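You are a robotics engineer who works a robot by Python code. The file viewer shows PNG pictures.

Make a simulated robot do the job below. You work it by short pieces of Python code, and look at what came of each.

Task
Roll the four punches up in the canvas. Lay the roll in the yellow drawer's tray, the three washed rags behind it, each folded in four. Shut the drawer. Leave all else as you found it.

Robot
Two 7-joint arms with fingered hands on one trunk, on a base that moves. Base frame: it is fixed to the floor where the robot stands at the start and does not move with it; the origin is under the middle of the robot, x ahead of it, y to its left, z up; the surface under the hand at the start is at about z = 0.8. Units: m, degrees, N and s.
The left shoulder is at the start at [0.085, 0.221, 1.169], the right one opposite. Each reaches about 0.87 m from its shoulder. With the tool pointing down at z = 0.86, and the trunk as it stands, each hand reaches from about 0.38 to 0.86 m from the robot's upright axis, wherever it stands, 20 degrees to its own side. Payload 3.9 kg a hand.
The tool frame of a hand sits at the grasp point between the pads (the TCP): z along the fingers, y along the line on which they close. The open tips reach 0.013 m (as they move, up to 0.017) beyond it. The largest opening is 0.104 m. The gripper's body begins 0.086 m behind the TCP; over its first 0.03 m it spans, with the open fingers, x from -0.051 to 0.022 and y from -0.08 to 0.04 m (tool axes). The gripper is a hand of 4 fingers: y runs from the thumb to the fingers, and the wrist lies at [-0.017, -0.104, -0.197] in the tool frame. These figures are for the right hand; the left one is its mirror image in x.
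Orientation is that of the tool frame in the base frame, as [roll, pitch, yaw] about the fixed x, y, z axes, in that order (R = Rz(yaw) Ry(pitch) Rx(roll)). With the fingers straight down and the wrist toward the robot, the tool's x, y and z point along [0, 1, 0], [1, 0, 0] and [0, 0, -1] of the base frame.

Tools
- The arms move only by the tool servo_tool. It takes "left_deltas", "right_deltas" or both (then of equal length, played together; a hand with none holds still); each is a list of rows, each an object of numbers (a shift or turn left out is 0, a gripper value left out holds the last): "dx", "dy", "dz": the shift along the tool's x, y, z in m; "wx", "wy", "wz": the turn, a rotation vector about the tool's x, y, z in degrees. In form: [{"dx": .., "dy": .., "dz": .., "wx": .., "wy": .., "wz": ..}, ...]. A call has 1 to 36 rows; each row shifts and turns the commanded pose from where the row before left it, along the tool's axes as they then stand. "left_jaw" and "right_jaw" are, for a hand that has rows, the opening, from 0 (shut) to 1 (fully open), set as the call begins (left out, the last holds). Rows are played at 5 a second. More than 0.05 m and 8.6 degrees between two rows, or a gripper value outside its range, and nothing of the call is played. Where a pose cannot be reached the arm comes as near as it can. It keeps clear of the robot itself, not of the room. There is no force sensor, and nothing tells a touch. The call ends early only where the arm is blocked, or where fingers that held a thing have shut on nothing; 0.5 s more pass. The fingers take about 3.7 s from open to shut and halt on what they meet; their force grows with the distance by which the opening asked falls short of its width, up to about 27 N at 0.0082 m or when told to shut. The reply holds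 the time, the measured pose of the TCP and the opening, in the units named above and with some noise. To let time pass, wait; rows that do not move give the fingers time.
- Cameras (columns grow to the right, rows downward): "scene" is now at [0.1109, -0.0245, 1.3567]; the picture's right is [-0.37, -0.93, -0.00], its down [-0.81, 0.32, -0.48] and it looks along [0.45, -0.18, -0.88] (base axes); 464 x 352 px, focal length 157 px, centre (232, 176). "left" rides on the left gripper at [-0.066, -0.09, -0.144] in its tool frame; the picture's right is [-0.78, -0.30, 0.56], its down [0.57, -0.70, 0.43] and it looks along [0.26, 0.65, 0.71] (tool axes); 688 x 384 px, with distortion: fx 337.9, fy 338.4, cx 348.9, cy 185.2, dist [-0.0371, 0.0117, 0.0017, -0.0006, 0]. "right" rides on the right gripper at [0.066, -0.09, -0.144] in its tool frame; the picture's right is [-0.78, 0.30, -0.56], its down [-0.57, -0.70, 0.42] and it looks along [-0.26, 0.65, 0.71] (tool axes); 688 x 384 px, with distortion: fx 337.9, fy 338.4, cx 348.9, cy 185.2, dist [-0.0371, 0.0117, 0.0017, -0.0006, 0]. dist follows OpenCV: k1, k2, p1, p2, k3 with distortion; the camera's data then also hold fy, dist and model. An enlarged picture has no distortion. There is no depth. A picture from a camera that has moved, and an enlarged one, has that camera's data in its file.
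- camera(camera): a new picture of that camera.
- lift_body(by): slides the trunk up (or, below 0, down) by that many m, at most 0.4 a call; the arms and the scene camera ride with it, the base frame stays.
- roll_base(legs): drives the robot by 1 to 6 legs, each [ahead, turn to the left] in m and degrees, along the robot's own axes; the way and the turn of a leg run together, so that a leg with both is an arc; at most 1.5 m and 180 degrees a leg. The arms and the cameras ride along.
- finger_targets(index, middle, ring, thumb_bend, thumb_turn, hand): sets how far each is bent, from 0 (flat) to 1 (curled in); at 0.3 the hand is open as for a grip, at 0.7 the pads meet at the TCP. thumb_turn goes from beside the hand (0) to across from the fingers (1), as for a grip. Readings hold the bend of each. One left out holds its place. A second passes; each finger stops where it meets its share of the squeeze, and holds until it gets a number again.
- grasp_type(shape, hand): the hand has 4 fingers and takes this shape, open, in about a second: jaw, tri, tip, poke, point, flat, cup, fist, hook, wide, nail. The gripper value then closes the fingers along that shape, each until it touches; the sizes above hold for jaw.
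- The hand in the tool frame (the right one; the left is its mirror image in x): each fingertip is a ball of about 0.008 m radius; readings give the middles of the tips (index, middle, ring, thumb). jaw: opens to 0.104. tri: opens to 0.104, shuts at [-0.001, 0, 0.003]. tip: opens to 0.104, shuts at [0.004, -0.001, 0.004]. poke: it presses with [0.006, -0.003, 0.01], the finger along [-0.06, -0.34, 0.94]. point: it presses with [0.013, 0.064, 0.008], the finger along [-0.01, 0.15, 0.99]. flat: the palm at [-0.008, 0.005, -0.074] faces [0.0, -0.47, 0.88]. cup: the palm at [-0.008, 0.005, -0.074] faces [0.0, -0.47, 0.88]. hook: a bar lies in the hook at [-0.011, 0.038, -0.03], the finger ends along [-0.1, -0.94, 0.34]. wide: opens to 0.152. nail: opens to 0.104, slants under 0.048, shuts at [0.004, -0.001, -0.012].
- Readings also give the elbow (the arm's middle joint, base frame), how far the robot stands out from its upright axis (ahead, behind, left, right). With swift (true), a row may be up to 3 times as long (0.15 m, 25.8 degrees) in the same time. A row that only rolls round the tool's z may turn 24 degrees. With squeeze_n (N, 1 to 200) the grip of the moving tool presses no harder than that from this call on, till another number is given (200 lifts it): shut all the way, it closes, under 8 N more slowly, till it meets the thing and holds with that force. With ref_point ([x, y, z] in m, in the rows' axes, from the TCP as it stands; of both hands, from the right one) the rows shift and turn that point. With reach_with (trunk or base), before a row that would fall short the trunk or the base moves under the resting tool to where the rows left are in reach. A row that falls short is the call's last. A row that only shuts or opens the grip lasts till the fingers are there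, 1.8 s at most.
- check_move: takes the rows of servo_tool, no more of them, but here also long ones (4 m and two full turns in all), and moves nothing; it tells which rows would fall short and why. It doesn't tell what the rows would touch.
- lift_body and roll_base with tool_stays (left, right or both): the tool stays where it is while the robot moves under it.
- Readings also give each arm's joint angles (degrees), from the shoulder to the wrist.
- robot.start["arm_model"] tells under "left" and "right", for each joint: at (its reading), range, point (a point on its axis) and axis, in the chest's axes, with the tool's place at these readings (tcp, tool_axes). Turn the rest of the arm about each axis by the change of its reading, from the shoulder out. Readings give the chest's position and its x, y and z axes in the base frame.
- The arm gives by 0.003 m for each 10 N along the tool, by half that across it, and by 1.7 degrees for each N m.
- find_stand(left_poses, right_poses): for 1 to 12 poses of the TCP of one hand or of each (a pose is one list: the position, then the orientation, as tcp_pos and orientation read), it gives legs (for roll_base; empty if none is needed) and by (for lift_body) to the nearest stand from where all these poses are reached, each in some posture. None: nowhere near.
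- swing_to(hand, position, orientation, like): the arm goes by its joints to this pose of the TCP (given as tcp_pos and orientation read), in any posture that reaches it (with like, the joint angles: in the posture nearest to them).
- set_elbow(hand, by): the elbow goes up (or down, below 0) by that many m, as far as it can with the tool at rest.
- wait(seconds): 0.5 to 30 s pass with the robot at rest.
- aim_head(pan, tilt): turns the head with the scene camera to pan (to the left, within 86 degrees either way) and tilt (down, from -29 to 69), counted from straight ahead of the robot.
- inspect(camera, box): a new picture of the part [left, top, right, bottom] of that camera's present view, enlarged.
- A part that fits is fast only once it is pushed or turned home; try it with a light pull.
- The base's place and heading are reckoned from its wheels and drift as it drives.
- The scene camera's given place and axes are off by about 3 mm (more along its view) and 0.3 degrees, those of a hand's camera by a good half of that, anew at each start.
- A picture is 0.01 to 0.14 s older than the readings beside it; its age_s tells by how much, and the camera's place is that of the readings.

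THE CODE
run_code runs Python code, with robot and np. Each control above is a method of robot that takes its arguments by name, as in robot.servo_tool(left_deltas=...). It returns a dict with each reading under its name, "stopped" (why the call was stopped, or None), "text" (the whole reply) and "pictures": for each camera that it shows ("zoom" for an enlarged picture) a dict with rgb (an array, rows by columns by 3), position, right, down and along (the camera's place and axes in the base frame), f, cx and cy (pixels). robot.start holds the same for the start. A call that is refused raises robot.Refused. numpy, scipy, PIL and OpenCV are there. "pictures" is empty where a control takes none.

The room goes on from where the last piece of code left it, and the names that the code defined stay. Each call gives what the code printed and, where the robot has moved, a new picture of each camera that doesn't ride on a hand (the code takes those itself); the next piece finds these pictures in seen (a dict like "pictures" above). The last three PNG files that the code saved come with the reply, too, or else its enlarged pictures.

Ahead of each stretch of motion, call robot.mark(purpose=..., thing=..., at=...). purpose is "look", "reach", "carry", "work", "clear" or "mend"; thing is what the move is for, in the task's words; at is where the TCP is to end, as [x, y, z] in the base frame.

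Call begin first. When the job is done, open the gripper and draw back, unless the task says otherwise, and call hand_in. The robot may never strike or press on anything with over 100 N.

Request:
begin()

```text
The code runs in /workdir/runs/start0.
time_s: 0.0
left_tcp_pos: [0.4983, -0.009, 0.9151]
left_orientation: [179.5, 0.1, 89.9]
left_width: 0.1037
left_shape: jaw
left_bend: [0.3, 0.3, 0.3, 0.3, 0.98]
left_fingertips: [[-0.0116, 0.0591, 0.004], [0.0109, 0.0598, 0.004], [0.0356, 0.0607, 0.0], [0.0003, -0.06, 0.0014]]
left_joint angles: [49.1, 35.7, -63.1, 123.6, 23.4, -97.7, 81.9]
left_elbow: [0.3081, 0.336, 1.0219]
right_tcp_pos: [0.3484, -0.3681, 0.8255]
right_orientation: [179.9, 0.2, 89.9]
right_width: 0.1037
right_shape: jaw
right_bend: [0.3, 0.3, 0.3, 0.3, 0.98]
right_fingertips: [[0.0121, 0.0588, 0.0025], [-0.0105, 0.0604, 0.0038], [-0.0349, 0.0588, 0.0001], [0.0004, -0.0603, 0.0008]]
right_joint angles: [-48.3, 51.4, 10.1, 143.7, 29.5, -52.3, 27.5]
right_elbow: [-0.102, -0.433, 1.0472]
trunk travel left (down, up): [-0.615, 0.325]
robot x, y, heading: [0.0008, -0.005, 0.0]
stands out: [0.58, 0.24, 0.4, 0.51]
chest position: [-0.0001, -0.0001, 1.1622]
chest axes: [[1.0, 0.0, -0.0001], [0.0, 1.0, 0.0001], [0.0001, -0.0001, 1.0]]
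head pan, tilt: [-21.7, 61.1]
at 0 s; pictures: scene
```

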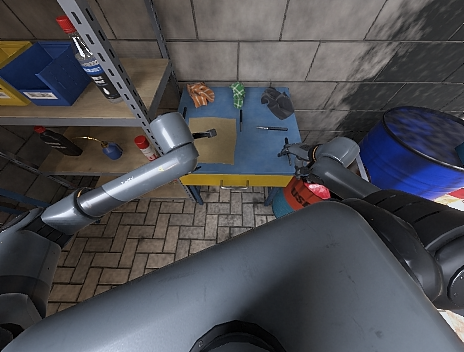

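```python
from PIL import Image
import cv2, json
print(robot.start.keys())
print(robot.start['arm_model'])
def save(p,name,scale=1):
    im=Image.fromarray(np.asarray(p['rgb']).astype(np.uint8))
    if scale!=1: im=im.resize((int(im.width*scale),int(im.height*scale)),Image.LANCZOS)
    im.save(name)
r=robot.inspect(camera='scene',box=[165,70,325,200])
z0=r['pictures']['zoom']
print({k:v for k,v in z0.items() if k!='rgb'}, z0['rgb'].shape)
save(z0,'z0.png')
l=robot.camera(camera='left')['pictures']['left']; save(l,'l.png')
rr=robot.camera(camera='right')['pictures']['right']; save(rr,'r.png')
print({k:v for k,v in l.items() if k!='rgb'})
print({k:v for k,v in rr.items() if k!='rgb'})
```

```text
dict_keys(['stopped', 'text', 'time_s', 'left_tcp_pos', 'left_orientation', 'left_width', 'left_shape', 'left_bend', 'left_fingertips', 'left_joint angles', 'left_elbow', 'right_tcp_pos', 'right_orientation', 'right_width', 'right_shape', 'right_bend', 'right_fingertips', 'right_joint angles', 'right_elbow', 'trunk travel left (down, up)', 'robot x, y, heading', 'stands out', 'chest position', 'chest axes', 'head pan, tilt', 'pictures', 'arm_model'])
{'left': {'at': [49.08, 35.69, -63.09, 123.64, 23.38, -97.67, 81.9], 'range': [[-66.0, 170.0], [-23.0, 147.0], [-147.0, 147.0], [2.0, 144.0], [-164.0, 164.0], [-115.0, 115.0], [-172.0, 172.0]], 'point': [[0.0699, 0.1537, 0.0001], [0.0854, 0.2211, 0.0068], [0.1476, 0.2633, -0.0365], [0.3078, 0.3364, -0.1406], [0.3371, 0.2274, -0.1335], [0.3918, 0.0088, -0.0516], [0.4253, 0.0086, -0.0952]], 'axis': [[0.0, -0.9554, -0.2954], [0.6549, -0.2232, 0.722], [-0.7167, -0.4866, 0.4996], [-0.4754, -0.1832, -0.8605], [-0.0277, 0.9807, -0.1935], [-0.7853, -0.1412, -0.6028], [-0.6093, 0.0031, 0.793]], 'slides': [False, False, False, False, False, False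, False], 'tcp': [0.4981, -0.0087, -0.2471], 'tool_axes': [[0.0016, 1.0, -0.0026], [1.0, -0.0016, 0.0094], [0.0094, -0.0026, -1.0]]}, 'right': {'at': [-48.34, 51.37, 10.08, 143.68, 29.55, -52.35, 27.49], 'range': [[-66.0, 170.0], [-23.0, 147.0], [-147.0, 147.0], [2.0, 144.0], [-164.0, 164.0], [-115.0, 115.0], [-172.0, 172.0]], 'point': [[0.0699, -0.1534, 0.0001], [0.0545, -0.2209, 0.0067], [0.0009, -0.2815, -0.0245], [-0.1025, -0.4331, -0.115], [0.0054, -0.4138, -0.1427], [0.2433, -0.384, -0.1403], [0.2765, -0.3842, -0.1842]], 'axis': [[0.0, -0.9553, 0.2956], [-0.6648, 0.2209, 0.7136], [-0.6181, -0.6992, -0.3593], [0.2968, -0.6308, 0.7169], [0.9292, 0.3641, -0.0644], [0.3669, -0.8867, 0.2814], [0.6035, -0.0033, -0.7974]], 'slides': [False, False, False, False, False, False, False], 'tcp': [0.3482, -0.368, -0.3367], 'tool_axes': [[0.0013, 1.0, -0.0032], [1.0, -0.0013, 0.0021], [0.0021, -0.0032, -1.0]]}}
{'position': array([ 0.1109, -0.0245,  1.3567]), 'right': array([-3.70e-01, -9.29e-01, -1.00e-04]), 'down': array([-0.8134,  0.324 , -0.4831]), 'along': array([ 0.4488, -0.1787, -0.8756]), 'f': 424.9, 'cx': 196.8, 'cy': 287.0, 'age_s': 0.044} (352, 464, 3)
{'position': array([ 0.4064, -0.0743,  1.0578]), 'right': array([-0.2928, -0.7762, -0.5584]), 'down': array([-0.6974,  0.573 , -0.4307]), 'along': array([ 0.6542,  0.2633, -0.709 ]), 'f': 337.9, 'cx': 348.9, 'cy': 185.2, 'fy': 338.4, 'dist': array([-0.0371,  0.0117,  0.0017, -0.0006,  0.    ]), 'model': 'radial', 'age_s': 0.036}
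{'position': array([ 0.2589, -0.3016,  0.9688]), 'right': array([ 0.2953, -0.775 ,  0.5587]), 'down': array([-0.7014, -0.573 , -0.4239]), 'along': array([ 0.6486, -0.2668, -0.7128]), 'f': 337.9, 'cx': 348.9, 'cy': 185.2, 'fy': 338.4, 'dist': array([-0.0371,  0.0117,  0.0017, -0.0006,  0.    ]), 'model': 'radial', 'age_s': 0.018}
at 0 s; pictures: z0.png, l.png, r.png
```

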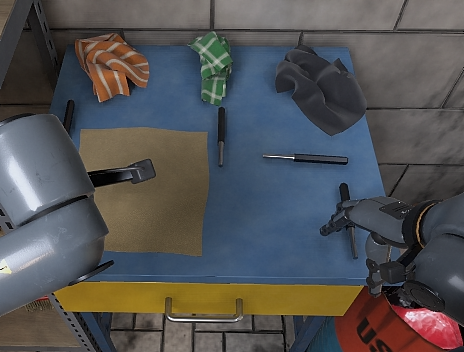

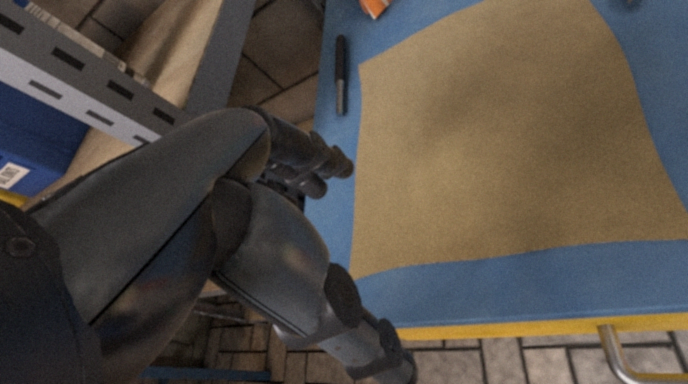

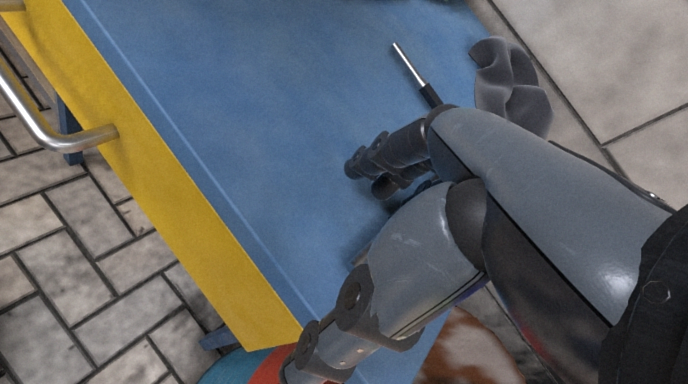

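```python
def zoom(cam,box,name=None,scale=2):
    z=robot.inspect(camera=cam,box=box)['pictures']['zoom']
    if name: save(z,name,scale)
    return z
za=zoom('scene',[175,75,255,135],'za.png')
zb=zoom('scene',[240,78,320,138],'zb.png')
zc=zoom('scene',[175,140,315,215],'zc.png')
```

```text
at 0 s; pictures: za.png, zb.png, zc.png
```

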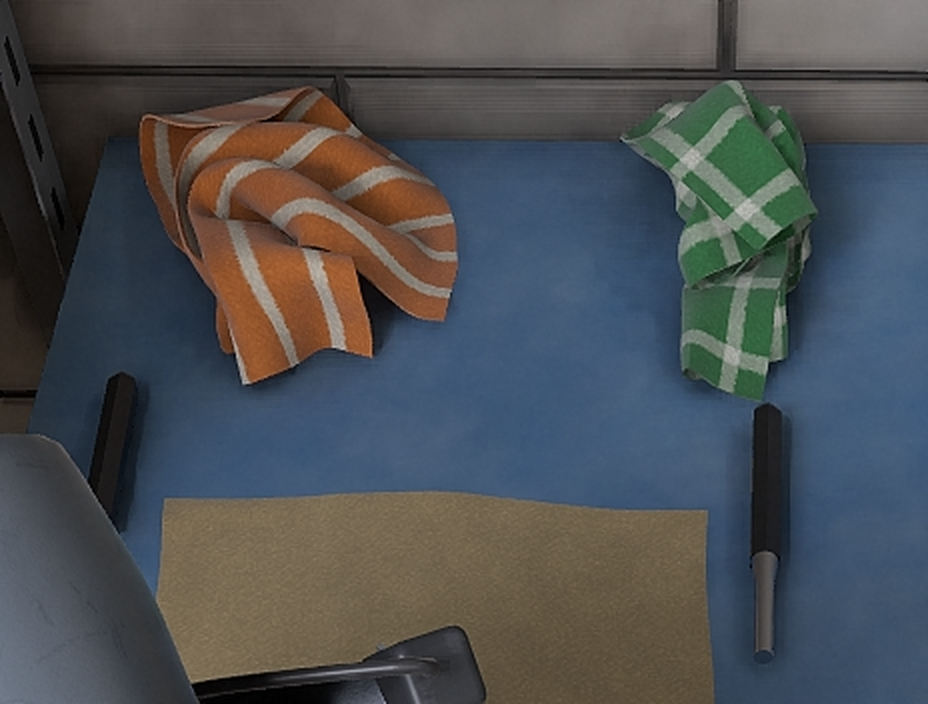

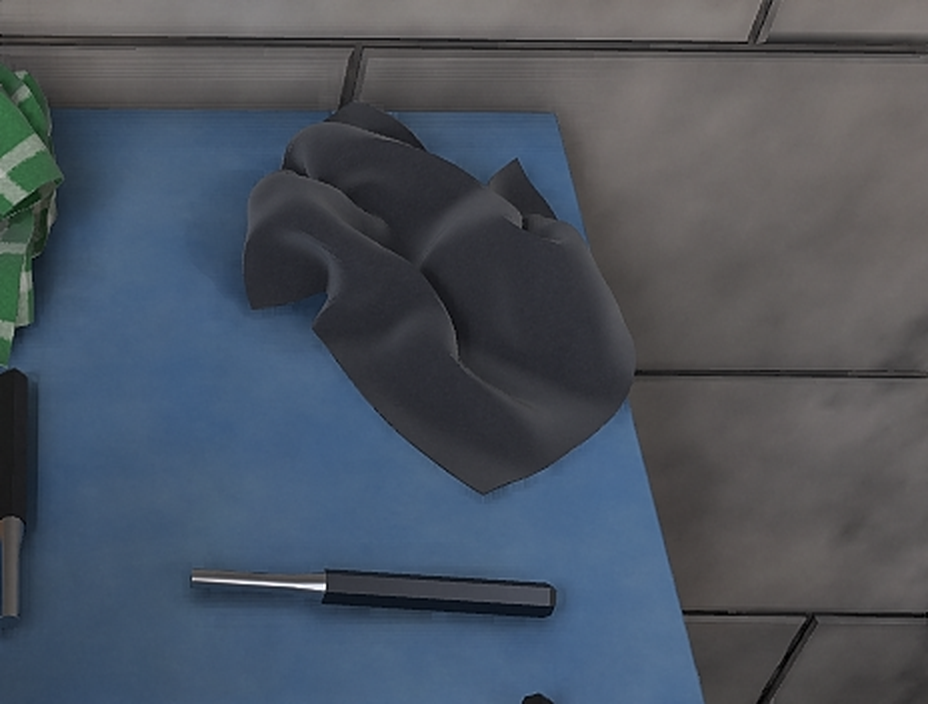

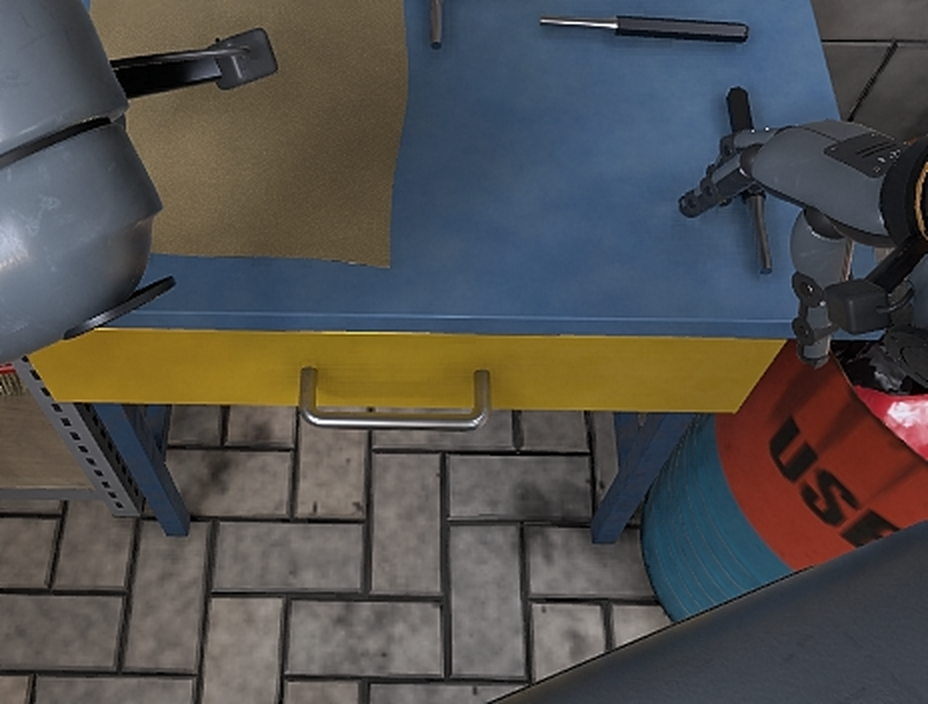

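```python
from scipy.spatial.transform import Rotation as Rot
def ray(p,u,v):
    fx=p['f']; fy=p.get('fy',fx)
    if 'dist' in p:
        K=np.array([[fx,0,p['cx']],[0,fy,p['cy']],[0,0,1.]])
        x,y=cv2.undistortPoints(np.array([[[u,v]]],float),K,np.array(p['dist'],float))[0,0]
    else:
        x=(u-p['cx'])/fx; y=(v-p['cy'])/fy
    d=np.array(p['along'])+x*np.array(p['right'])+y*np.array(p['down'])
    return np.array(p['position'],float), d/np.linalg.norm(d)
def hit(p,u,v,z):
    o,d=ray(p,u,v); return o+d*(z-o[2])/d[2]
def tri(*obs):
    A=np.zeros((3,3)); b=np.zeros(3); rs=[]
    for p,u,v in obs:
        o,d=ray(p,u,v); M=np.eye(3)-np.outer(d,d); A+=M; b+=M@o; rs.append((o,M))
    X=np.linalg.solve(A,b)
    return X,[float(np.linalg.norm(M@(X-o))) for o,M in rs]
def proj(p,X):
    X=np.asarray(X,float); D=X-np.array(p['position'])
    zc=D@np.array(p['along']); x=D@np.array(p['right'])/zc; y=D@np.array(p['down'])/zc
    if 'dist' in p:
        k1,k2,p1,p2,k3=p['dist']; r2=x*x+y*y; k=1+k1*r2+k2*r2*r2+k3*r2**3
        x,y=x*k+2*p1*x*y+p2*(r2+2*x*x), y*k+p1*(r2+2*y*y)+2*p2*x*y
    u=p['f']*x+p['cx']; v=p.get('fy',p['f'])*y+p['cy']
    return np.stack([np.where(zc>0.01,u,-1e4),np.where(zc>0.01,v,-1e4)],-1)
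np.set_printoptions(precision=4,suppress=True,linewidth=160)
# canvas far-left corner; left punch ends; handle base; punch3 tip
print(tri((za,165/2,498/2),(l,359,65)))
print(tri((za,121/2,373/2),(l,341,35)))
print(tri((zb,191/2,578/2),(rr,393,44)))
print(tri((zc,483/2,373/2),(rr,113,132)))
print(tri((zc,309/2,371/2),(l,605,328)))
print(tri((zc,738/2,412/2),(rr,247,351)))
print(tri((zc,785/2,340/2),(rr,305,330)))
```

```text
(array([ 0.7435, -0.0599,  0.8414]), [0.0014386586478595984, 0.001438658647859625])
(array([ 0.8295, -0.062 ,  0.8385]), [0.0016878652925730526, 0.0016878652925731471])
(array([ 0.595 , -0.3444,  0.8105]), [0.0010954714647901807, 0.0010954714647901423])
(array([ 0.3886, -0.2126,  0.7215]), [0.001283462591872993, 0.0012834625918729727])
(array([ 0.4397, -0.1009,  0.7085]), [0.0024577608139607307, 0.0024577608139607194])
(array([ 0.3171, -0.3914,  0.6592]), [0.0021180425520232376, 0.00211804255202319])
(array([ 0.315 , -0.3812,  0.7822]), [0.0032890374996988724, 0.0032890374996988737])
at 0 s; pictures: none, as the robot has not moved
```

```python
ZT=0.80
for nm,(p,u,v) in dict(backL=(za,107/2,140/2),backR=(zb,556/2,113/2),rightEdge=(zb,703/2,700/2),fr1=(zc,150/2,313/2),fr2=(zc,790/2,320/2),leftEdge=(za,27/2,425/2),
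   cFL=(za,165/2,498/2),cFR=(za,707/2,511/2),cNR=(zc,390/2,267/2)).items():
    print(nm,hit(p,u,v,ZT))
for nm,(u,v) in dict(cFL=(359,65),cNL=(350,277),fr1=(450,317),fr2=(680,303),le1=(325,10),le2=(312,130)).items(): print('L',nm,hit(l,u,v,ZT))
for nm,(u,v) in dict(fr1=(75,22),fr2=(310,312)).items(): print('R',nm,hit(rr,u,v,ZT))
```

```text
backL [ 1.0601 -0.0988  0.8   ]
backR [ 0.8277 -0.6643  0.8   ]
rightEdge [ 0.4661 -0.5113  0.8   ]
fr1 [ 0.4677 -0.0143  0.8   ]
fr2 [ 0.3163 -0.3807  0.8   ]
leftEdge [ 0.8625 -0.0151  0.8   ]
cFL [ 0.793  -0.0614  0.8   ]
cFR [ 0.6973 -0.2796  0.8   ]
cNR [ 0.444  -0.1655  0.8   ]
L cFL [ 0.8097 -0.0585  0.8   ]
L cNL [0.5508 0.0554 0.8   ]
L fr1 [ 0.4785 -0.0118  0.8   ]
L fr2 [ 0.4265 -0.1313  0.8   ]
L le1 [ 1.0113 -0.0636  0.8   ]
L le2 [0.7636 0.0393 0.8   ]
R fr1 [ 0.3901 -0.1861  0.8   ]
R fr2 [ 0.3221 -0.3724  0.8   ]
at 0 s; pictures: none, as the robot has not moved
```

```python
TH=np.radians(-22.45)
RT=np.array([[np.cos(TH),-np.sin(TH),0],[np.sin(TH),np.cos(TH),0],[0,0,1]])  # table->base
def T(X): return np.asarray(X,float)@RT      # base->table
def B(X): return np.asarray(X,float)@RT.T    # table->base
s0=robot.camera(camera='scene')['pictures']['scene']; save(s0,'s0.png',3)
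zl=zoom('scene',[0,0,232,230],'zl.png',2)
zr=zoom('scene',[250,60,464,260],'zr.png',2)
print('post floor',T(hit(zc,128/2,515/2,0)))
print('legs',T(hit(zc,178/2,535/2,0)),T(hit(zc,603/2,543/2,0)))
for u,v in [(309,371),(483,373),(310,422),(478,424),(785,340),(738,412),(55,400),(30,355)]:
    o,d=ray(zc,u/2,v/2); o=T(o); d=T(d); print((u,v),o+d*(0.44-o[0])/d[0])
```

```text
post floor [0.5863 0.3668 0.    ]
legs [0.559  0.2955 0.    ] [ 0.5551 -0.2777  0.    ]
(309, 371) [0.44   0.0714 0.7194]
(483, 373) [ 0.44   -0.0485  0.7193]
(310, 422) [0.44   0.0755 0.6347]
(478, 424) [ 0.44   -0.0522  0.6346]
(785, 340) [ 0.44   -0.2384  0.7706]
(738, 412) [ 0.44   -0.2413  0.6613]
(55, 400) [0.44   0.2607 0.6683]
(30, 355) [0.44   0.2585 0.7383]
at 0 s; pictures: s0.png, zl.png, zr.png
```

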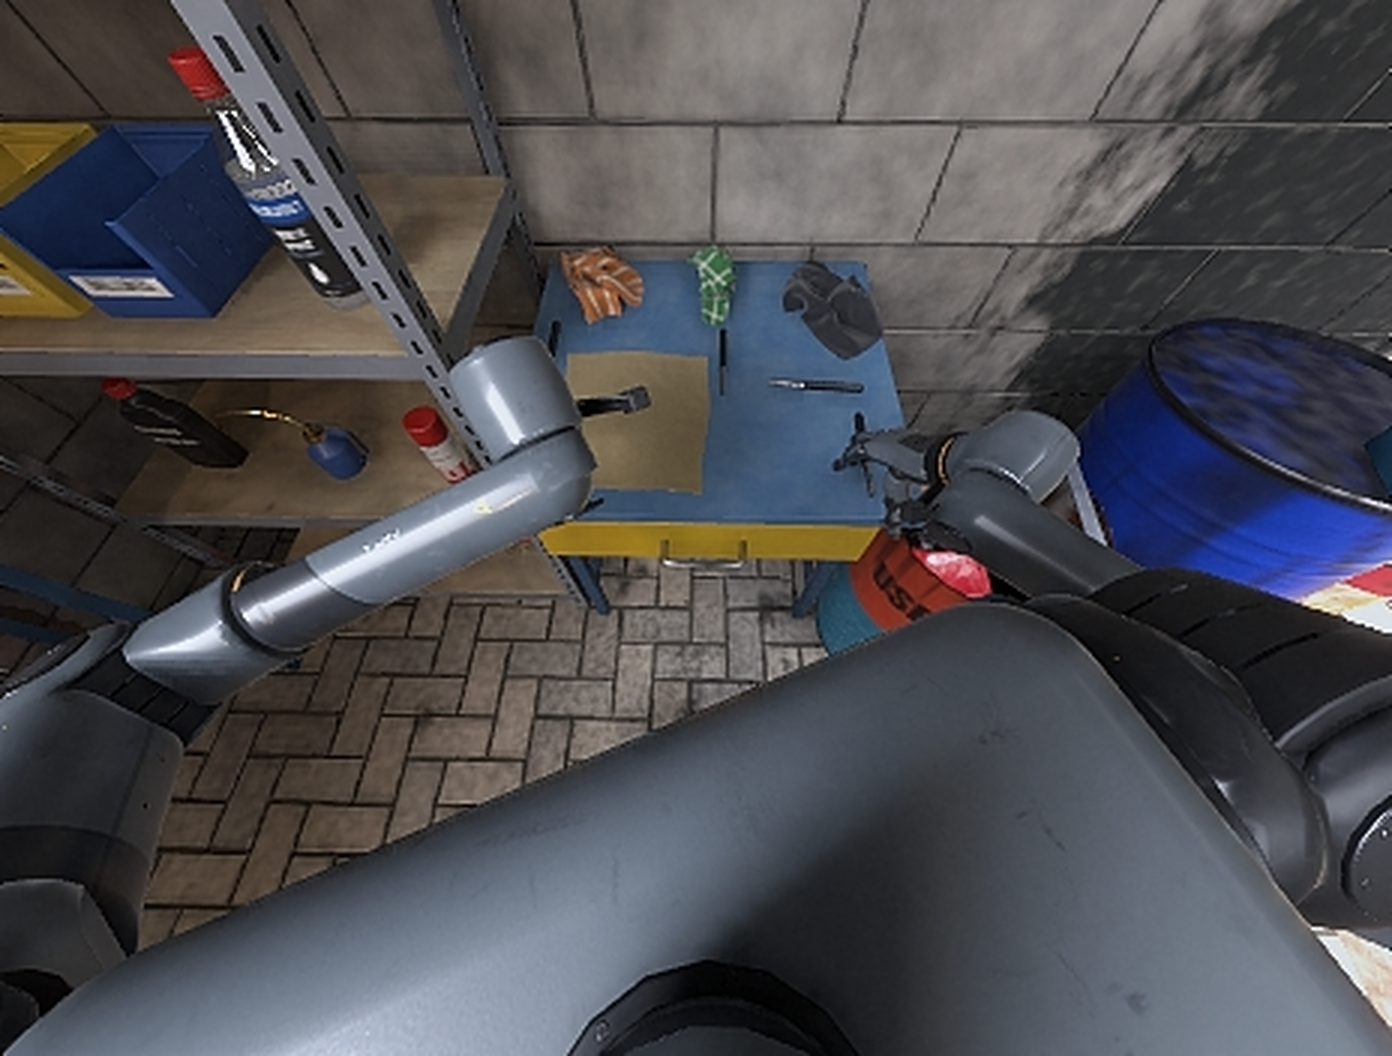

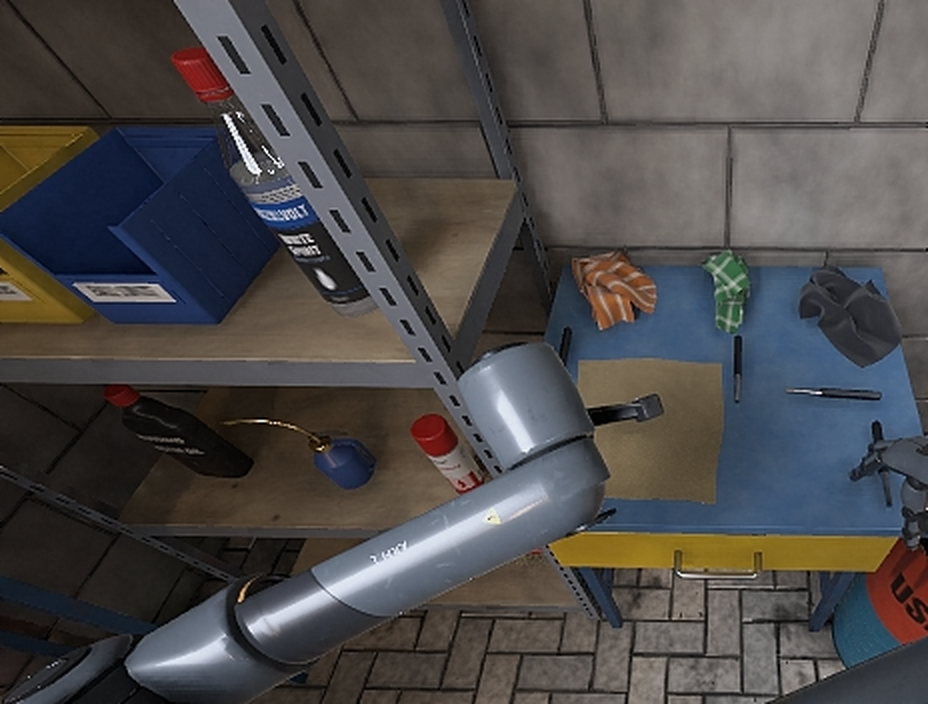

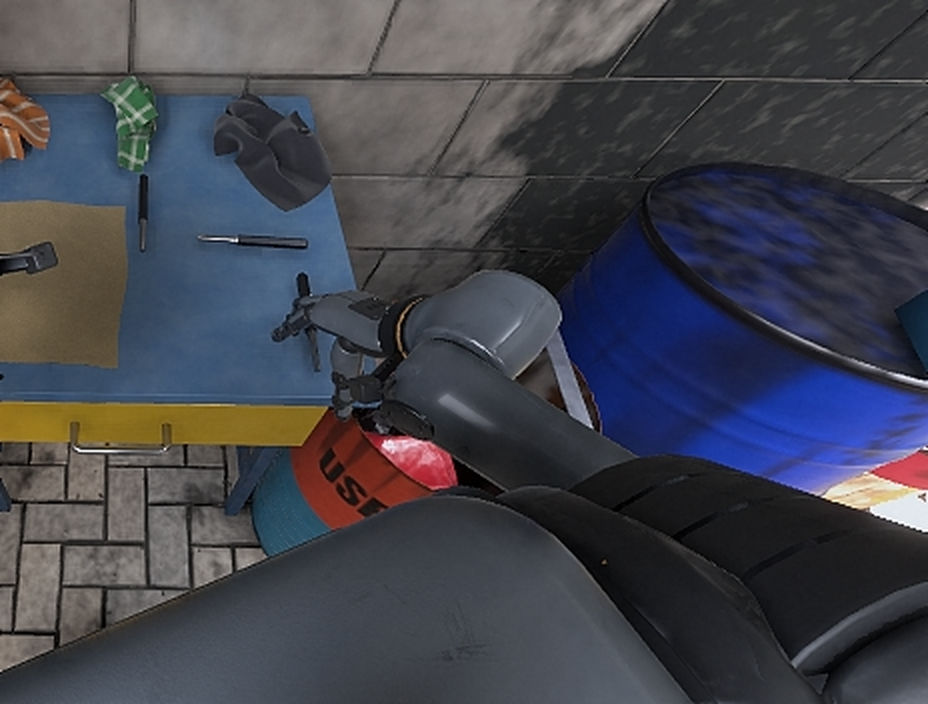

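```python
import time
AM=robot.start['arm_model']
def fk_chest(h,q):
    m=AM[h]; R=np.eye(3); t=np.zeros(3); pts=[]; axs=[]
    for i in range(7):
        p=np.array(m['point'][i]); a=np.array(m['axis'][i]); a=a/np.linalg.norm(a)
        pw=R@p+t; aw=R@a; pts.append(pw); axs.append(aw)
        Ri=Rot.from_rotvec(aw*np.radians(q[i]-m['at'][i])).as_matrix()
        R=Ri@R; t=Ri@(t-pw)+pw
    Rt=np.array(m['tool_axes']).T
    U,_,Vt=np.linalg.svd(Rt); Rt=U@Vt
    return R@np.array(m['tcp'])+t, R@Rt, np.array(pts), np.array(axs)
S=dict(robot.start)
def upd(r):
    for k,v in r.items():
        if k not in('pictures','text'): S[k]=v
    return r
def chestT():
    return T(S['chest position']), RT.T@np.array(S['chest axes']).T
def pose(h):
    return T(S[h+'_tcp_pos']), RT.T@Rot.from_euler('xyz',S[h+'_orientation'],degrees=True).as_matrix()
R0=np.array([[0,1,0],[1,0,0],[0,0,-1.]])
def ori(yaw=0,pitch=0,roll=0):
    # yaw: about up (left +); pitch + : fingers point ahead (wrist back/low); roll + : fingers point to the left
    return Rot.from_euler('z',yaw,degrees=True).as_matrix()@Rot.from_euler('y',-pitch,degrees=True).as_matrix()@Rot.from_euler('x',roll,degrees=True).as_matrix()@R0
def unori(R):
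    e=Rot.from_matrix(R@R0.T).as_euler('ZYX',degrees=True); return np.array([e[0],-e[1],e[2]])
def fk(h,q,ch=None):
    c,Rc=ch if ch else chestT()
    p,R,pts,axs=fk_chest(h,q)
    return Rc@p+c,Rc@R,pts@Rc.T+c,axs@Rc.T
def ik(h,p,R,q0,ch=None,it=150,center=0.0):
    q=np.array(q0,float); rg=np.array(AM[h]['range']); mid=rg.mean(1); hw=(rg[:,1]-rg[:,0])/2
    for _ in range(it):
        pp,RR,pts,axs=fk(h,q,ch)
        e=np.r_[p-pp,0.25*Rot.from_matrix(R@RR.T).as_rotvec()]
        if np.linalg.norm(e)<1e-4 and center==0: break
        J=np.vstack([np.cross(axs,pp-pts).T,0.25*axs.T])
        Jp=J.T@np.linalg.inv(J@J.T+1e-4*np.eye(6))
        dq=Jp@e
        if center: dq+= (np.eye(7)-np.linalg.pinv(J)@J)@(-center*((q-mid)/hw)**3)
        n=np.abs(dq).max()
        if n>0.2: dq*=0.2/n
        q=np.clip(q+np.degrees(dq),rg[:,0]+2,rg[:,1]-2)
    pp,RR,pts,axs=fk(h,q,ch)
    err=(np.linalg.norm(p-pp),np.degrees(np.linalg.norm(Rot.from_matrix(R@RR.T).as_rotvec())))
    return q,err,pts
for h in('left','right'):
    p,R,pts,_=fk(h,S[h+'_joint angles']); print(h,p,pose(h)[0],unori(pose(h)[1])); print(pts)
# punches
zp1=zoom('scene',[228,100,256,136],'p1.png'); zp2=zoom('scene',[252,115,296,145],'p2.png'); zp3=zoom('scene',[272,132,304,176],'p3.png')
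for z in (zp1,zp2,zp3): print(z['f'],z['cx'],z['cy'])
for nm,a,b,c in [('A',(za,767/2,405/2),(za,765/2,555/2),(za,764/2,657/2)),('B',(zb,556/2,599/2),(zb,325/2,587/2),(zb,191/2,578/2)),('C',(zc,737/2,89/2),(zc,755/2,197/2),(zc,767/2,271/2))]:
    print(nm,[T(hit(*x,0.806)) for x in (a,b,c)])
print('D',T(hit(za,122/2,375/2,0.806)),T(hit(za,108/2,528/2,0.806)),[T(hit(l,*x,0.806)) for x in [(341,36),(341,80),(341,113)]])
```

```text
left [0.4637 0.1824 0.9149] [0.464  0.182  0.9151] [22.3509  0.5    -0.1   ]
[[ 0.0059  0.1686  1.1623]
 [-0.0056  0.2368  1.169 ]
 [ 0.0358  0.2996  1.1257]
 [ 0.156   0.4284  1.0217]
 [ 0.2247  0.3388  1.0287]
 [ 0.3589  0.1577  1.1105]
 [ 0.3899  0.1704  1.0669]]
right [ 0.4628 -0.207   0.826 ] [ 0.4626 -0.2072  0.8255] [22.3503  0.1    -0.2   ]
[[ 0.1231 -0.1152  1.1623]
 [ 0.1347 -0.1835  1.1689]
 [ 0.1083 -0.26    1.1377]
 [ 0.0708 -0.4396  1.0472]
 [ 0.1632 -0.3805  1.0195]
 [ 0.3716 -0.2619  1.0222]
 [ 0.4024 -0.2494  0.9784]]
1534.2 134.2 743.1
1654.7 -210.9 661.1
1255.3 -216.0 352.0
A [array([ 0.813, -0.019,  0.806]), array([ 0.7178, -0.0167,  0.806 ]), array([ 0.659 , -0.0154,  0.806 ])]
B [array([ 0.6749, -0.2413,  0.806 ]), array([ 0.6805, -0.1465,  0.806 ]), array([ 0.6849, -0.0912,  0.806 ])]
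C [array([ 0.6207, -0.2247,  0.806 ]), array([ 0.5273, -0.2221,  0.806 ]), array([ 0.4697, -0.2203,  0.806 ])]
D [0.8297 0.275  0.806 ] [0.7306 0.2655 0.806 ] [array([0.8472, 0.284 , 0.806 ]), array([0.7508, 0.2796, 0.806 ]), array([0.691 , 0.2768, 0.806 ])]
at 0 s; pictures: p1.png, p2.png, p3.png
```

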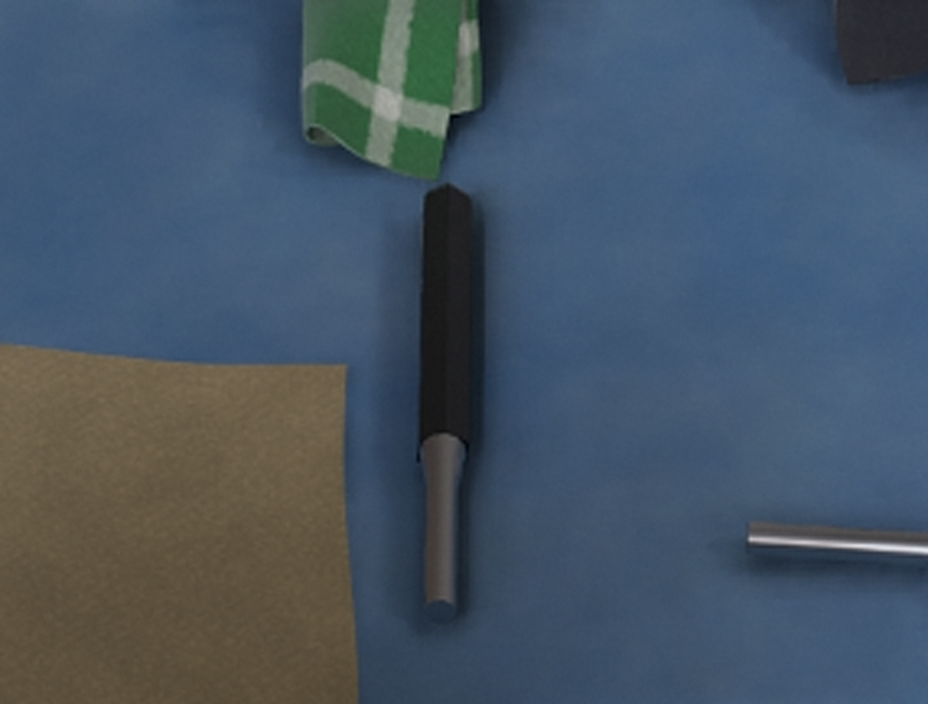

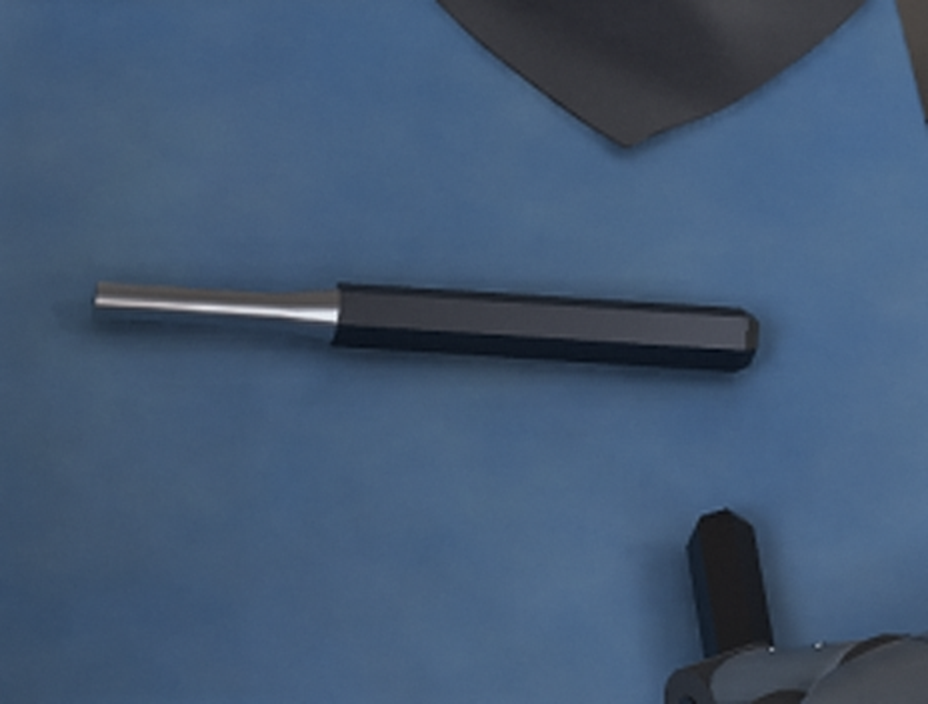

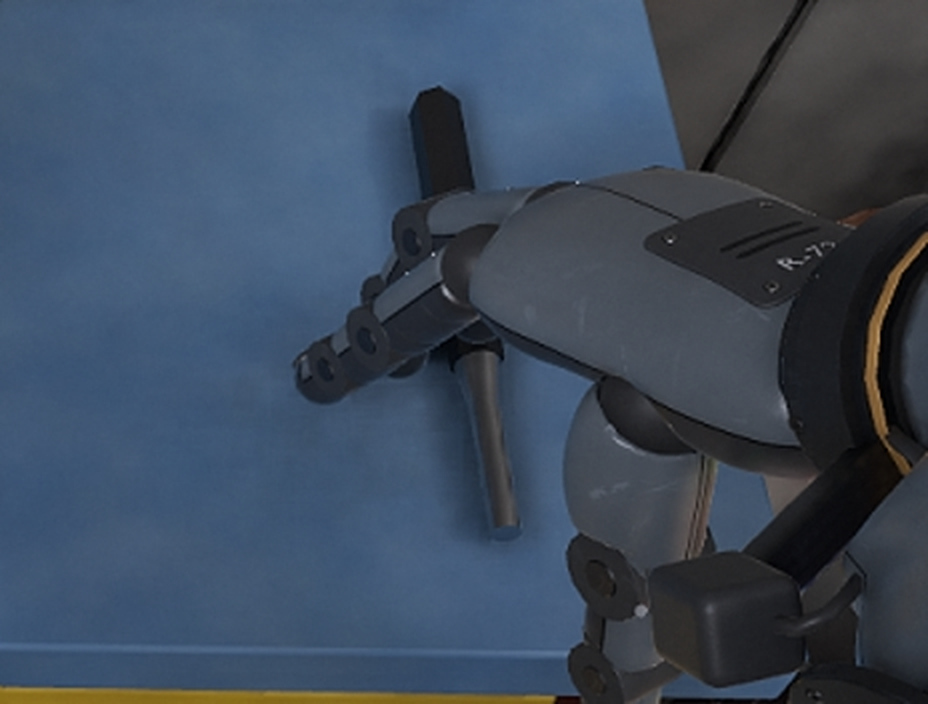

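```python
from scipy.interpolate import PchipInterpolator
from scipy.spatial.transform import RotationSpline, Slerp
CMD={}
def sync(*hs):
    for h in (hs or ('left','right')): CMD[h]=pose(h)
sync()
def eul(R): return Rot.from_matrix(RT@R).as_euler('xyz',degrees=True)
def P6(p,R): return [float(x) for x in list(B(p))+list(eul(R))]
def dense(start,wps,n=400):
    # smooth path through waypoints; returns positions, rotations, cumulative (dist, angle)
    ps=np.array([start[0]]+[np.asarray(w[0],float) for w in wps]); Rs=Rot.from_matrix(np.array([start[1]]+[w[1] for w in wps]))
    d=np.linalg.norm(np.diff(ps,axis=0),axis=1); a=(Rs[:-1].inv()*Rs[1:]).magnitude()
    s=np.r_[0,np.cumsum(np.maximum(np.maximum(d,a*0.33),1e-5))]
    t=np.linspace(0,s[-1],n); t[-1]=s[-1]
    P=PchipInterpolator(s,ps)(t) if len(s)>2 else ps[0]+np.outer(t/s[-1],ps[1]-ps[0])
    return P,Slerp(s,Rs)(t)
def sample(start,wps,v,w,N=None,ease=True):
    P,Rr=dense(start,wps)
    c=np.maximum(np.linalg.norm(np.diff(P,axis=0),axis=1)/v,np.degrees((Rr[:-1].inv()*Rr[1:]).magnitude())/w)+1e-9
    c=np.r_[0,np.cumsum(c)]
    n=int(np.ceil(c[-1]+(1.0 if ease and c[-1]>2 else 0)))
    n=max(n,1)
    if N: n=N
    st=np.ones(n)
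    if ease and n>2: st[0]=st[-1]=0.5
    f=np.cumsum(st)/st.sum()*c[-1]
    ii=np.interp(f,c,np.arange(len(c)))
    sl=Slerp(np.arange(len(c)),Rr)
    return [(np.array([np.interp(i,np.arange(len(c)),P[:,k]) for k in range(3)]),sl(min(i,len(c)-1)).as_matrix()) for i in ii]
def torows(start,poses):
    p,R=start; rows=[]
    for q,Q in poses:
        d=R.T@(q-p); w=Rot.from_matrix(R.T@Q).as_rotvec(degrees=True)
        rows.append({k:round(float(x),5) for k,x in zip(('dx','dy','dz','wx','wy','wz'),np.r_[d,w])}); p,R=q,Q
    return rows
def status(*hs):
    for h in (hs or ('left','right')):
        p,R=pose(h); print(h[0].upper(),'p',p,'ypr',np.round(unori(R),1),'err mm',np.round((p-CMD[h][0])*1e3,1),'w',S[h+'_width'],'bend',S[h+'_bend'],'q',S[h+'_joint angles'],'elb',np.round(T(S[h+'_elbow']),2))
def play(PS,jaws={},check=False,**kw):
    n=max(len(v) for v in PS.values())
    for h in PS: PS[h]=list(PS[h])+[PS[h][-1]]*(n-len(PS[h]))
    for i in range(0,n,36):
        args={h+'_deltas':torows(CMD[h],PS[h][i:i+36]) for h in PS}
        if check:
            r=robot.check_move(**args); print(r['text']); return r
        if i==0: args.update({h+'_jaw':float(j) for h,j in jaws.items() if j is not None})
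        r=upd(robot.servo_tool(**args,**kw))
        for h in PS: CMD[h]=PS[h][i:i+36][-1]
        if r['stopped']:
            print('STOPPED',r['stopped']); sync(*PS.keys()); return r
    return r
def go(L=None,R=None,lj=None,rj=None,v=0.04,w=8,hold=0,check=False,ease=True,**kw):
    W={h:x for h,x in(('left',L),('right',R)) if x is not None}
    W={h:([x] if isinstance(x,tuple) else (x or [CMD[h]])) for h,x in W.items()}
    N=max(len(sample(CMD[h],W[h],v,w,ease=ease)) for h in W)
    PS={h:sample(CMD[h],W[h],v,w,N,ease) for h in W}
    for h in PS: PS[h]+= [PS[h][-1]]*hold
    return play(PS,{'left':lj,'right':rj},check,**kw)
def mark(purpose,thing,at): robot.mark(purpose=purpose,thing=thing,at=[float(x) for x in B(at)])
def cam(c,name=None,scale=1.5):
    p=robot.camera(camera=c)['pictures'][c]
    if name: save(p,name,scale)
    return p
def chAt(u,v=0,z=1.1622,yaw=0): return np.array([u,v,z]),Rot.from_euler('z',yaw,degrees=True).as_matrix()
def trypose(h,p,R,ch,q0=None):
    q0=q0 if q0 is not None else [20,40,0,90,0,-40,0]
    q,e,pts=ik(h,np.array(p,float),R,q0,ch,center=0.05,it=250)
    print(h[0],np.round(p,3),np.round(unori(R)),'err',np.round(e,3),'q',np.round(q),'elb',np.round(pts[3],2),'wr',np.round(pts[5],2)); return q
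for u in (0.08,0.12):
    ch=chAt(u); print(u)
    trypose('right',[0.75,-0.017,0.812],ori(90),ch)
    trypose('right',[0.56,-0.223,0.812],ori(90),ch)
    trypose('right',[0.68,-0.18,0.812],ori(0),ch)
    trypose('right',[0.54,0.10,0.812],ori(0),ch)
    trypose('left',[0.765,0.275,0.812],ori(90),ch)
    trypose('left',[0.765,0.275,0.812],ori(-90),ch)
    trypose('left',[0.54,0.10,0.812],ori(0),ch)
    trypose('left',[0.54,0.12,0.82],ori(0,35),ch)
    trypose('left',[0.57,0.12,0.82],ori(0,-60),ch)
r=robot.find_stand(left_poses=[P6([0.765,0.275,0.812],ori(90)),P6([0.54,0.10,0.812],ori(0))],right_poses=[P6([0.75,-0.017,0.812],ori(90)),P6([0.54,0.10,0.812],ori(0))]); print(r['text'])
```

```text
0.08
r [ 0.75  -0.017  0.812] [90. -0.  0.] err [0. 0.] q [ 63.  17. -42.  46.  84. -72. -64.] elb [ 0.44 -0.23  1.06] wr [ 0.77 -0.12  1.01]
r [ 0.56  -0.223  0.812] [90. -0.  0.] err [0. 0.] q [ 22.  66. -32. 110.  98. -68. -59.] elb [ 0.26 -0.47  1.05] wr [ 0.58 -0.33  1.01]
r [ 0.68  -0.18   0.812] [ 0. -0.  0.] err [0. 0.] q [ 23.  40. -37. 106.  19. -71.  48.] elb [ 0.29 -0.38  0.96] wr [ 0.58 -0.2   1.01]
r [0.54  0.1   0.812] [ 0. -0.  0.] err [0. 0.] q [ 24.   4. -61. 102. -12. -94.  66.] elb [ 0.28 -0.21  0.9 ] wr [0.44 0.08 1.01]
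l [0.765 0.275 0.812] [90. -0.  0.] err [0. 0.] q [ 54.  -3.  12.  38. -41. -94.  97.] elb [0.4  0.17 1.01] wr [0.75 0.17 1.01]
l [0.765 0.275 0.812] [-90.  -0.   0.] err [0.009 0.647] q [ 68.  29. -35.  18.  90. -86. -97.] elb [0.44 0.28 1.11] wr [0.77 0.38 1.01]
l [0.54  0.1   0.812] [ 0. -0.  0.] err [0. 0.] q [  3.  26. -41. 126.  -6. -85.  48.] elb [0.19 0.33 0.89] wr [0.44 0.12 1.01]
l [0.54 0.12 0.82] [ 0. 35.  0.] err [0. 0.] q [-17.  32. -43. 121. -57. -46.  77.] elb [0.08 0.36 0.91] wr [0.34 0.14 0.92]
l [0.57 0.12 0.82] [  0. -60.   0.] err [0. 0.] q [ 67.  43. -76.  83.  98. -91.  51.] elb [0.42 0.35 1.11] wr [0.69 0.14 1.01]
0.12
r [ 0.75  -0.017  0.812] [90. -0.  0.] err [0. 0.] q [ 55.  26. -47.  68.  85. -69. -54.] elb [ 0.46 -0.29  1.04] wr [ 0.77 -0.12  1.01]
r [ 0.56  -0.223  0.812] [90. -0.  0.] err [0. 0.] q [ 15.  71. -28. 119.  98. -65. -57.] elb [ 0.27 -0.49  1.07] wr [ 0.58 -0.33  1.01]
r [ 0.68  -0.18   0.812] [ 0. -0.  0.] err [0. 0.] q [ 16.  41. -35. 114.  15. -74.  49.] elb [ 0.29 -0.39  0.95] wr [ 0.58 -0.2   1.01]
r [0.54  0.1   0.812] [ 0. -0.  0.] err [0. 0.] q [ 13.   0. -62. 105. -22. -95.  62.] elb [ 0.27 -0.19  0.88] wr [0.44 0.08 1.01]
l [0.765 0.275 0.812] [90. -0.  0.] err [0. 0.] q [ 43.  -6.  10.  56. -44. -99.  92.] elb [0.41 0.17 0.97] wr [0.75 0.17 1.01]
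l [0.765 0.275 0.812] [-90.  -0.   0.] err [0. 0.] q [ 51.  41. -32.  53.  93. -85. -82.] elb [0.43 0.36 1.05] wr [0.78 0.38 1.01]
l [0.54  0.1   0.812] [ 0. -0.  0.] err [0. 0.] q [ -6.  23. -43. 132. -13. -85.  46.] elb [0.18 0.32 0.89] wr [0.44 0.12 1.01]
l [0.54 0.12 0.82] [ 0. 35.  0.] err [0. 0.] q [-22.  37. -46. 125. -63. -49.  83.] elb [0.1  0.38 0.93] wr [0.34 0.14 0.92]
l [0.57 0.12 0.82] [  0. -60.   0.] err [0. 0.] q [ 66.  49. -77.  95.  98. -89.  57.] elb [0.45 0.37 1.12] wr [0.69 0.14 1.01]
legs: [[0.0, -26.6], [0.3354, 0.0], [0.0, 26.6]]
by: 0.1
at 0 s; pictures: scene
```

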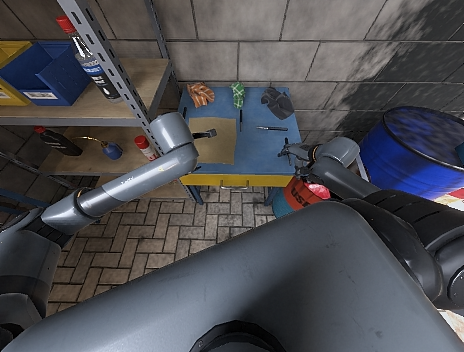

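```python
t0=time.time()
mark('reach','punches',[0.55,-0.26,0.92])
pr,Rr_=CMD['right']
r=go(L=(T([0.43,0.21,0.93]),RT.T@ori(10)),R=[(pr+[0,0,0.05],Rr_),(T([0.45,-0.26,0.92]),RT.T@ori(45))],v=0.045)
status(); print(time.time()-t0)
r=upd(robot.roll_base(legs=[[0,-22.45],[0.10,0]])); print(r['stopped'],S['robot x, y, heading'])
r=upd(robot.aim_head(pan=0,tilt=55)); sync(); status(); print(S['stands out'],S['chest position'],time.time()-t0)
z1=zoom('scene',[132,70,332,222],'z1.png')
```

```text
L p [0.4317 0.2202 0.9184] ypr [24.6  0.7 -0.3] err mm [ 114.5 -138.1  -11.6] w 0.1037 bend [0.3, 0.3, 0.3, 0.3, 0.98] q [43.8, 43.5, -60.0, 131.5, 23.1, -98.1, 82.1] elb [0.12 0.46 1.02]
R p [ 0.463 -0.207  0.847] ypr [22.4  0.3 -0.4] err mm [ -52.2 -138.5  -73. ] w 0.1037 bend [0.3, 0.3, 0.3, 0.3, 0.98] q [-66.3, 76.2, 21.3, 143.9, 24.9, -37.0, 53.5] elb [ 0.13 -0.47  1.17]
1.2038195133209229
None [0.0929, -0.0387, -23.1]
L p [0.582  0.0315 0.9186] ypr [ 1.6  0.6 -0.2] err mm [0. 0. 0.] w 0.1037 bend [0.3, 0.3, 0.3, 0.3, 0.98] q [44.0, 43.3, -60.1, 131.5, 23.1, -98.4, 82.1] elb [0.39 0.37 1.02]
R p [ 0.4443 -0.3732  0.8463] ypr [-0.7  0.2 -0.2] err mm [0. 0. 0.] w 0.1037 bend [0.3, 0.3, 0.3, 0.3, 0.98] q [-66.2, 76.2, 21.2, 143.8, 25.3, -36.9, 53.3] elb [ 0.03 -0.49  1.17]
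[0.56, 0.24, 0.44, 0.56] [0.0909, -0.039, 1.1624] 4.413123846054077
at 5 s; pictures: scene, z1.png
```

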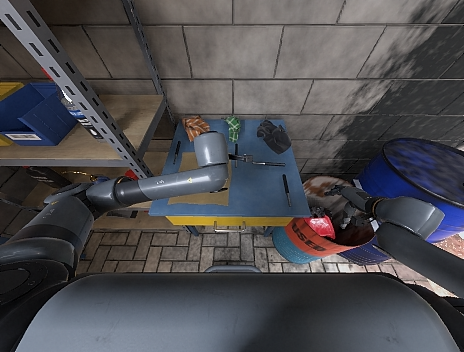

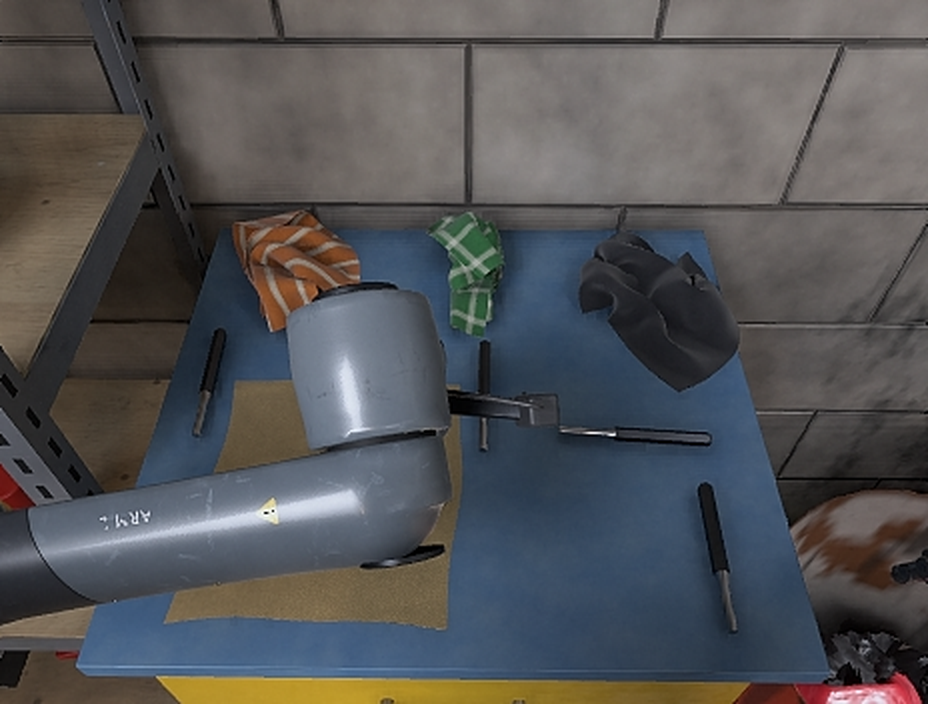

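```python
for nm,(u,v) in dict(backL=(218,231),backR=(706,232),frL=(76,664),frR=(828,667),cFL=(234,381),cNL=(164,621),cNR=(447,629)).items(): print(nm,T(hit(z1,u/2,v/2,0.8)))
for nm,(u,v) in dict(Dh=(220,329),Dt=(197,436),Ah=(486,341),At=(484,450),Bt=(560,430),Bh=(711,439),Ch=(704,484),Ct=(733,630)).items(): print(nm,T(hit(z1,u/2,v/2,0.806)))
print(T(z1['position']))
r=go(R=([0.62,-0.24,0.90],ori(45)),check=True); print(r.keys())
r=go(L=([0.56,0.22,0.93],ori(30)),check=True)
r=go(R=([0.3,-0.37,0.90],ori(0)),check=True)
```

```text
backL [1.0208 0.3017 0.8   ]
backR [ 1.0133 -0.3152  0.8   ]
frL [0.4476 0.3108 0.8   ]
frR [ 0.4396 -0.2994  0.8   ]
cFL [0.761  0.2367 0.8   ]
cNL [0.4849 0.2479 0.8   ]
cNR [0.4756 0.0095 0.8   ]
Dh [0.8345 0.2633 0.806 ]
Dt [0.6811 0.2579 0.806 ]
Ah [ 0.8128 -0.0318  0.806 ]
At [ 0.6609 -0.0259  0.806 ]
Bt [ 0.6856 -0.1022  0.806 ]
Bh [ 0.6727 -0.2503  0.806 ]
Ch [ 0.6183 -0.2326  0.806 ]
Ct [ 0.4699 -0.2271  0.806 ]
[ 0.221  -0.0025  1.3642]
every row is in reach
right fingertips at the last pose, as now bent (base frame): [[0.531, -0.425, 0.897], [0.541, -0.446, 0.896], [0.55, -0.468, 0.9], [0.426, -0.481, 0.899]]
dict_keys(['stopped', 'text', 'every row is in reach', 'right fingertips at the last pose, as now bent (base frame)', 'pictures'])
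every row is in reach
left fingertips at the last pose, as now bent (base frame): [[0.662, -0.014, 0.927], [0.66, 0.008, 0.926], [0.656, 0.032, 0.93], [0.542, -0.018, 0.929]]
right hand would fall short: row 1, 2, 3, 4, 5 (row 1: joint 1, 4 at its end (1 is at the shoulder); short by 0.019 m and 0.0 degrees; another posture of the arm reaches the last pose; with reach_with the robot looks for a place from which the rows are in reach)
right fingertips at the last pose, as now bent (base frame): [[0.195, -0.468, 0.897], [0.187, -0.49, 0.896], [0.178, -0.512, 0.9], [0.08, -0.434, 0.899]]
at 5 s; pictures: scene
```

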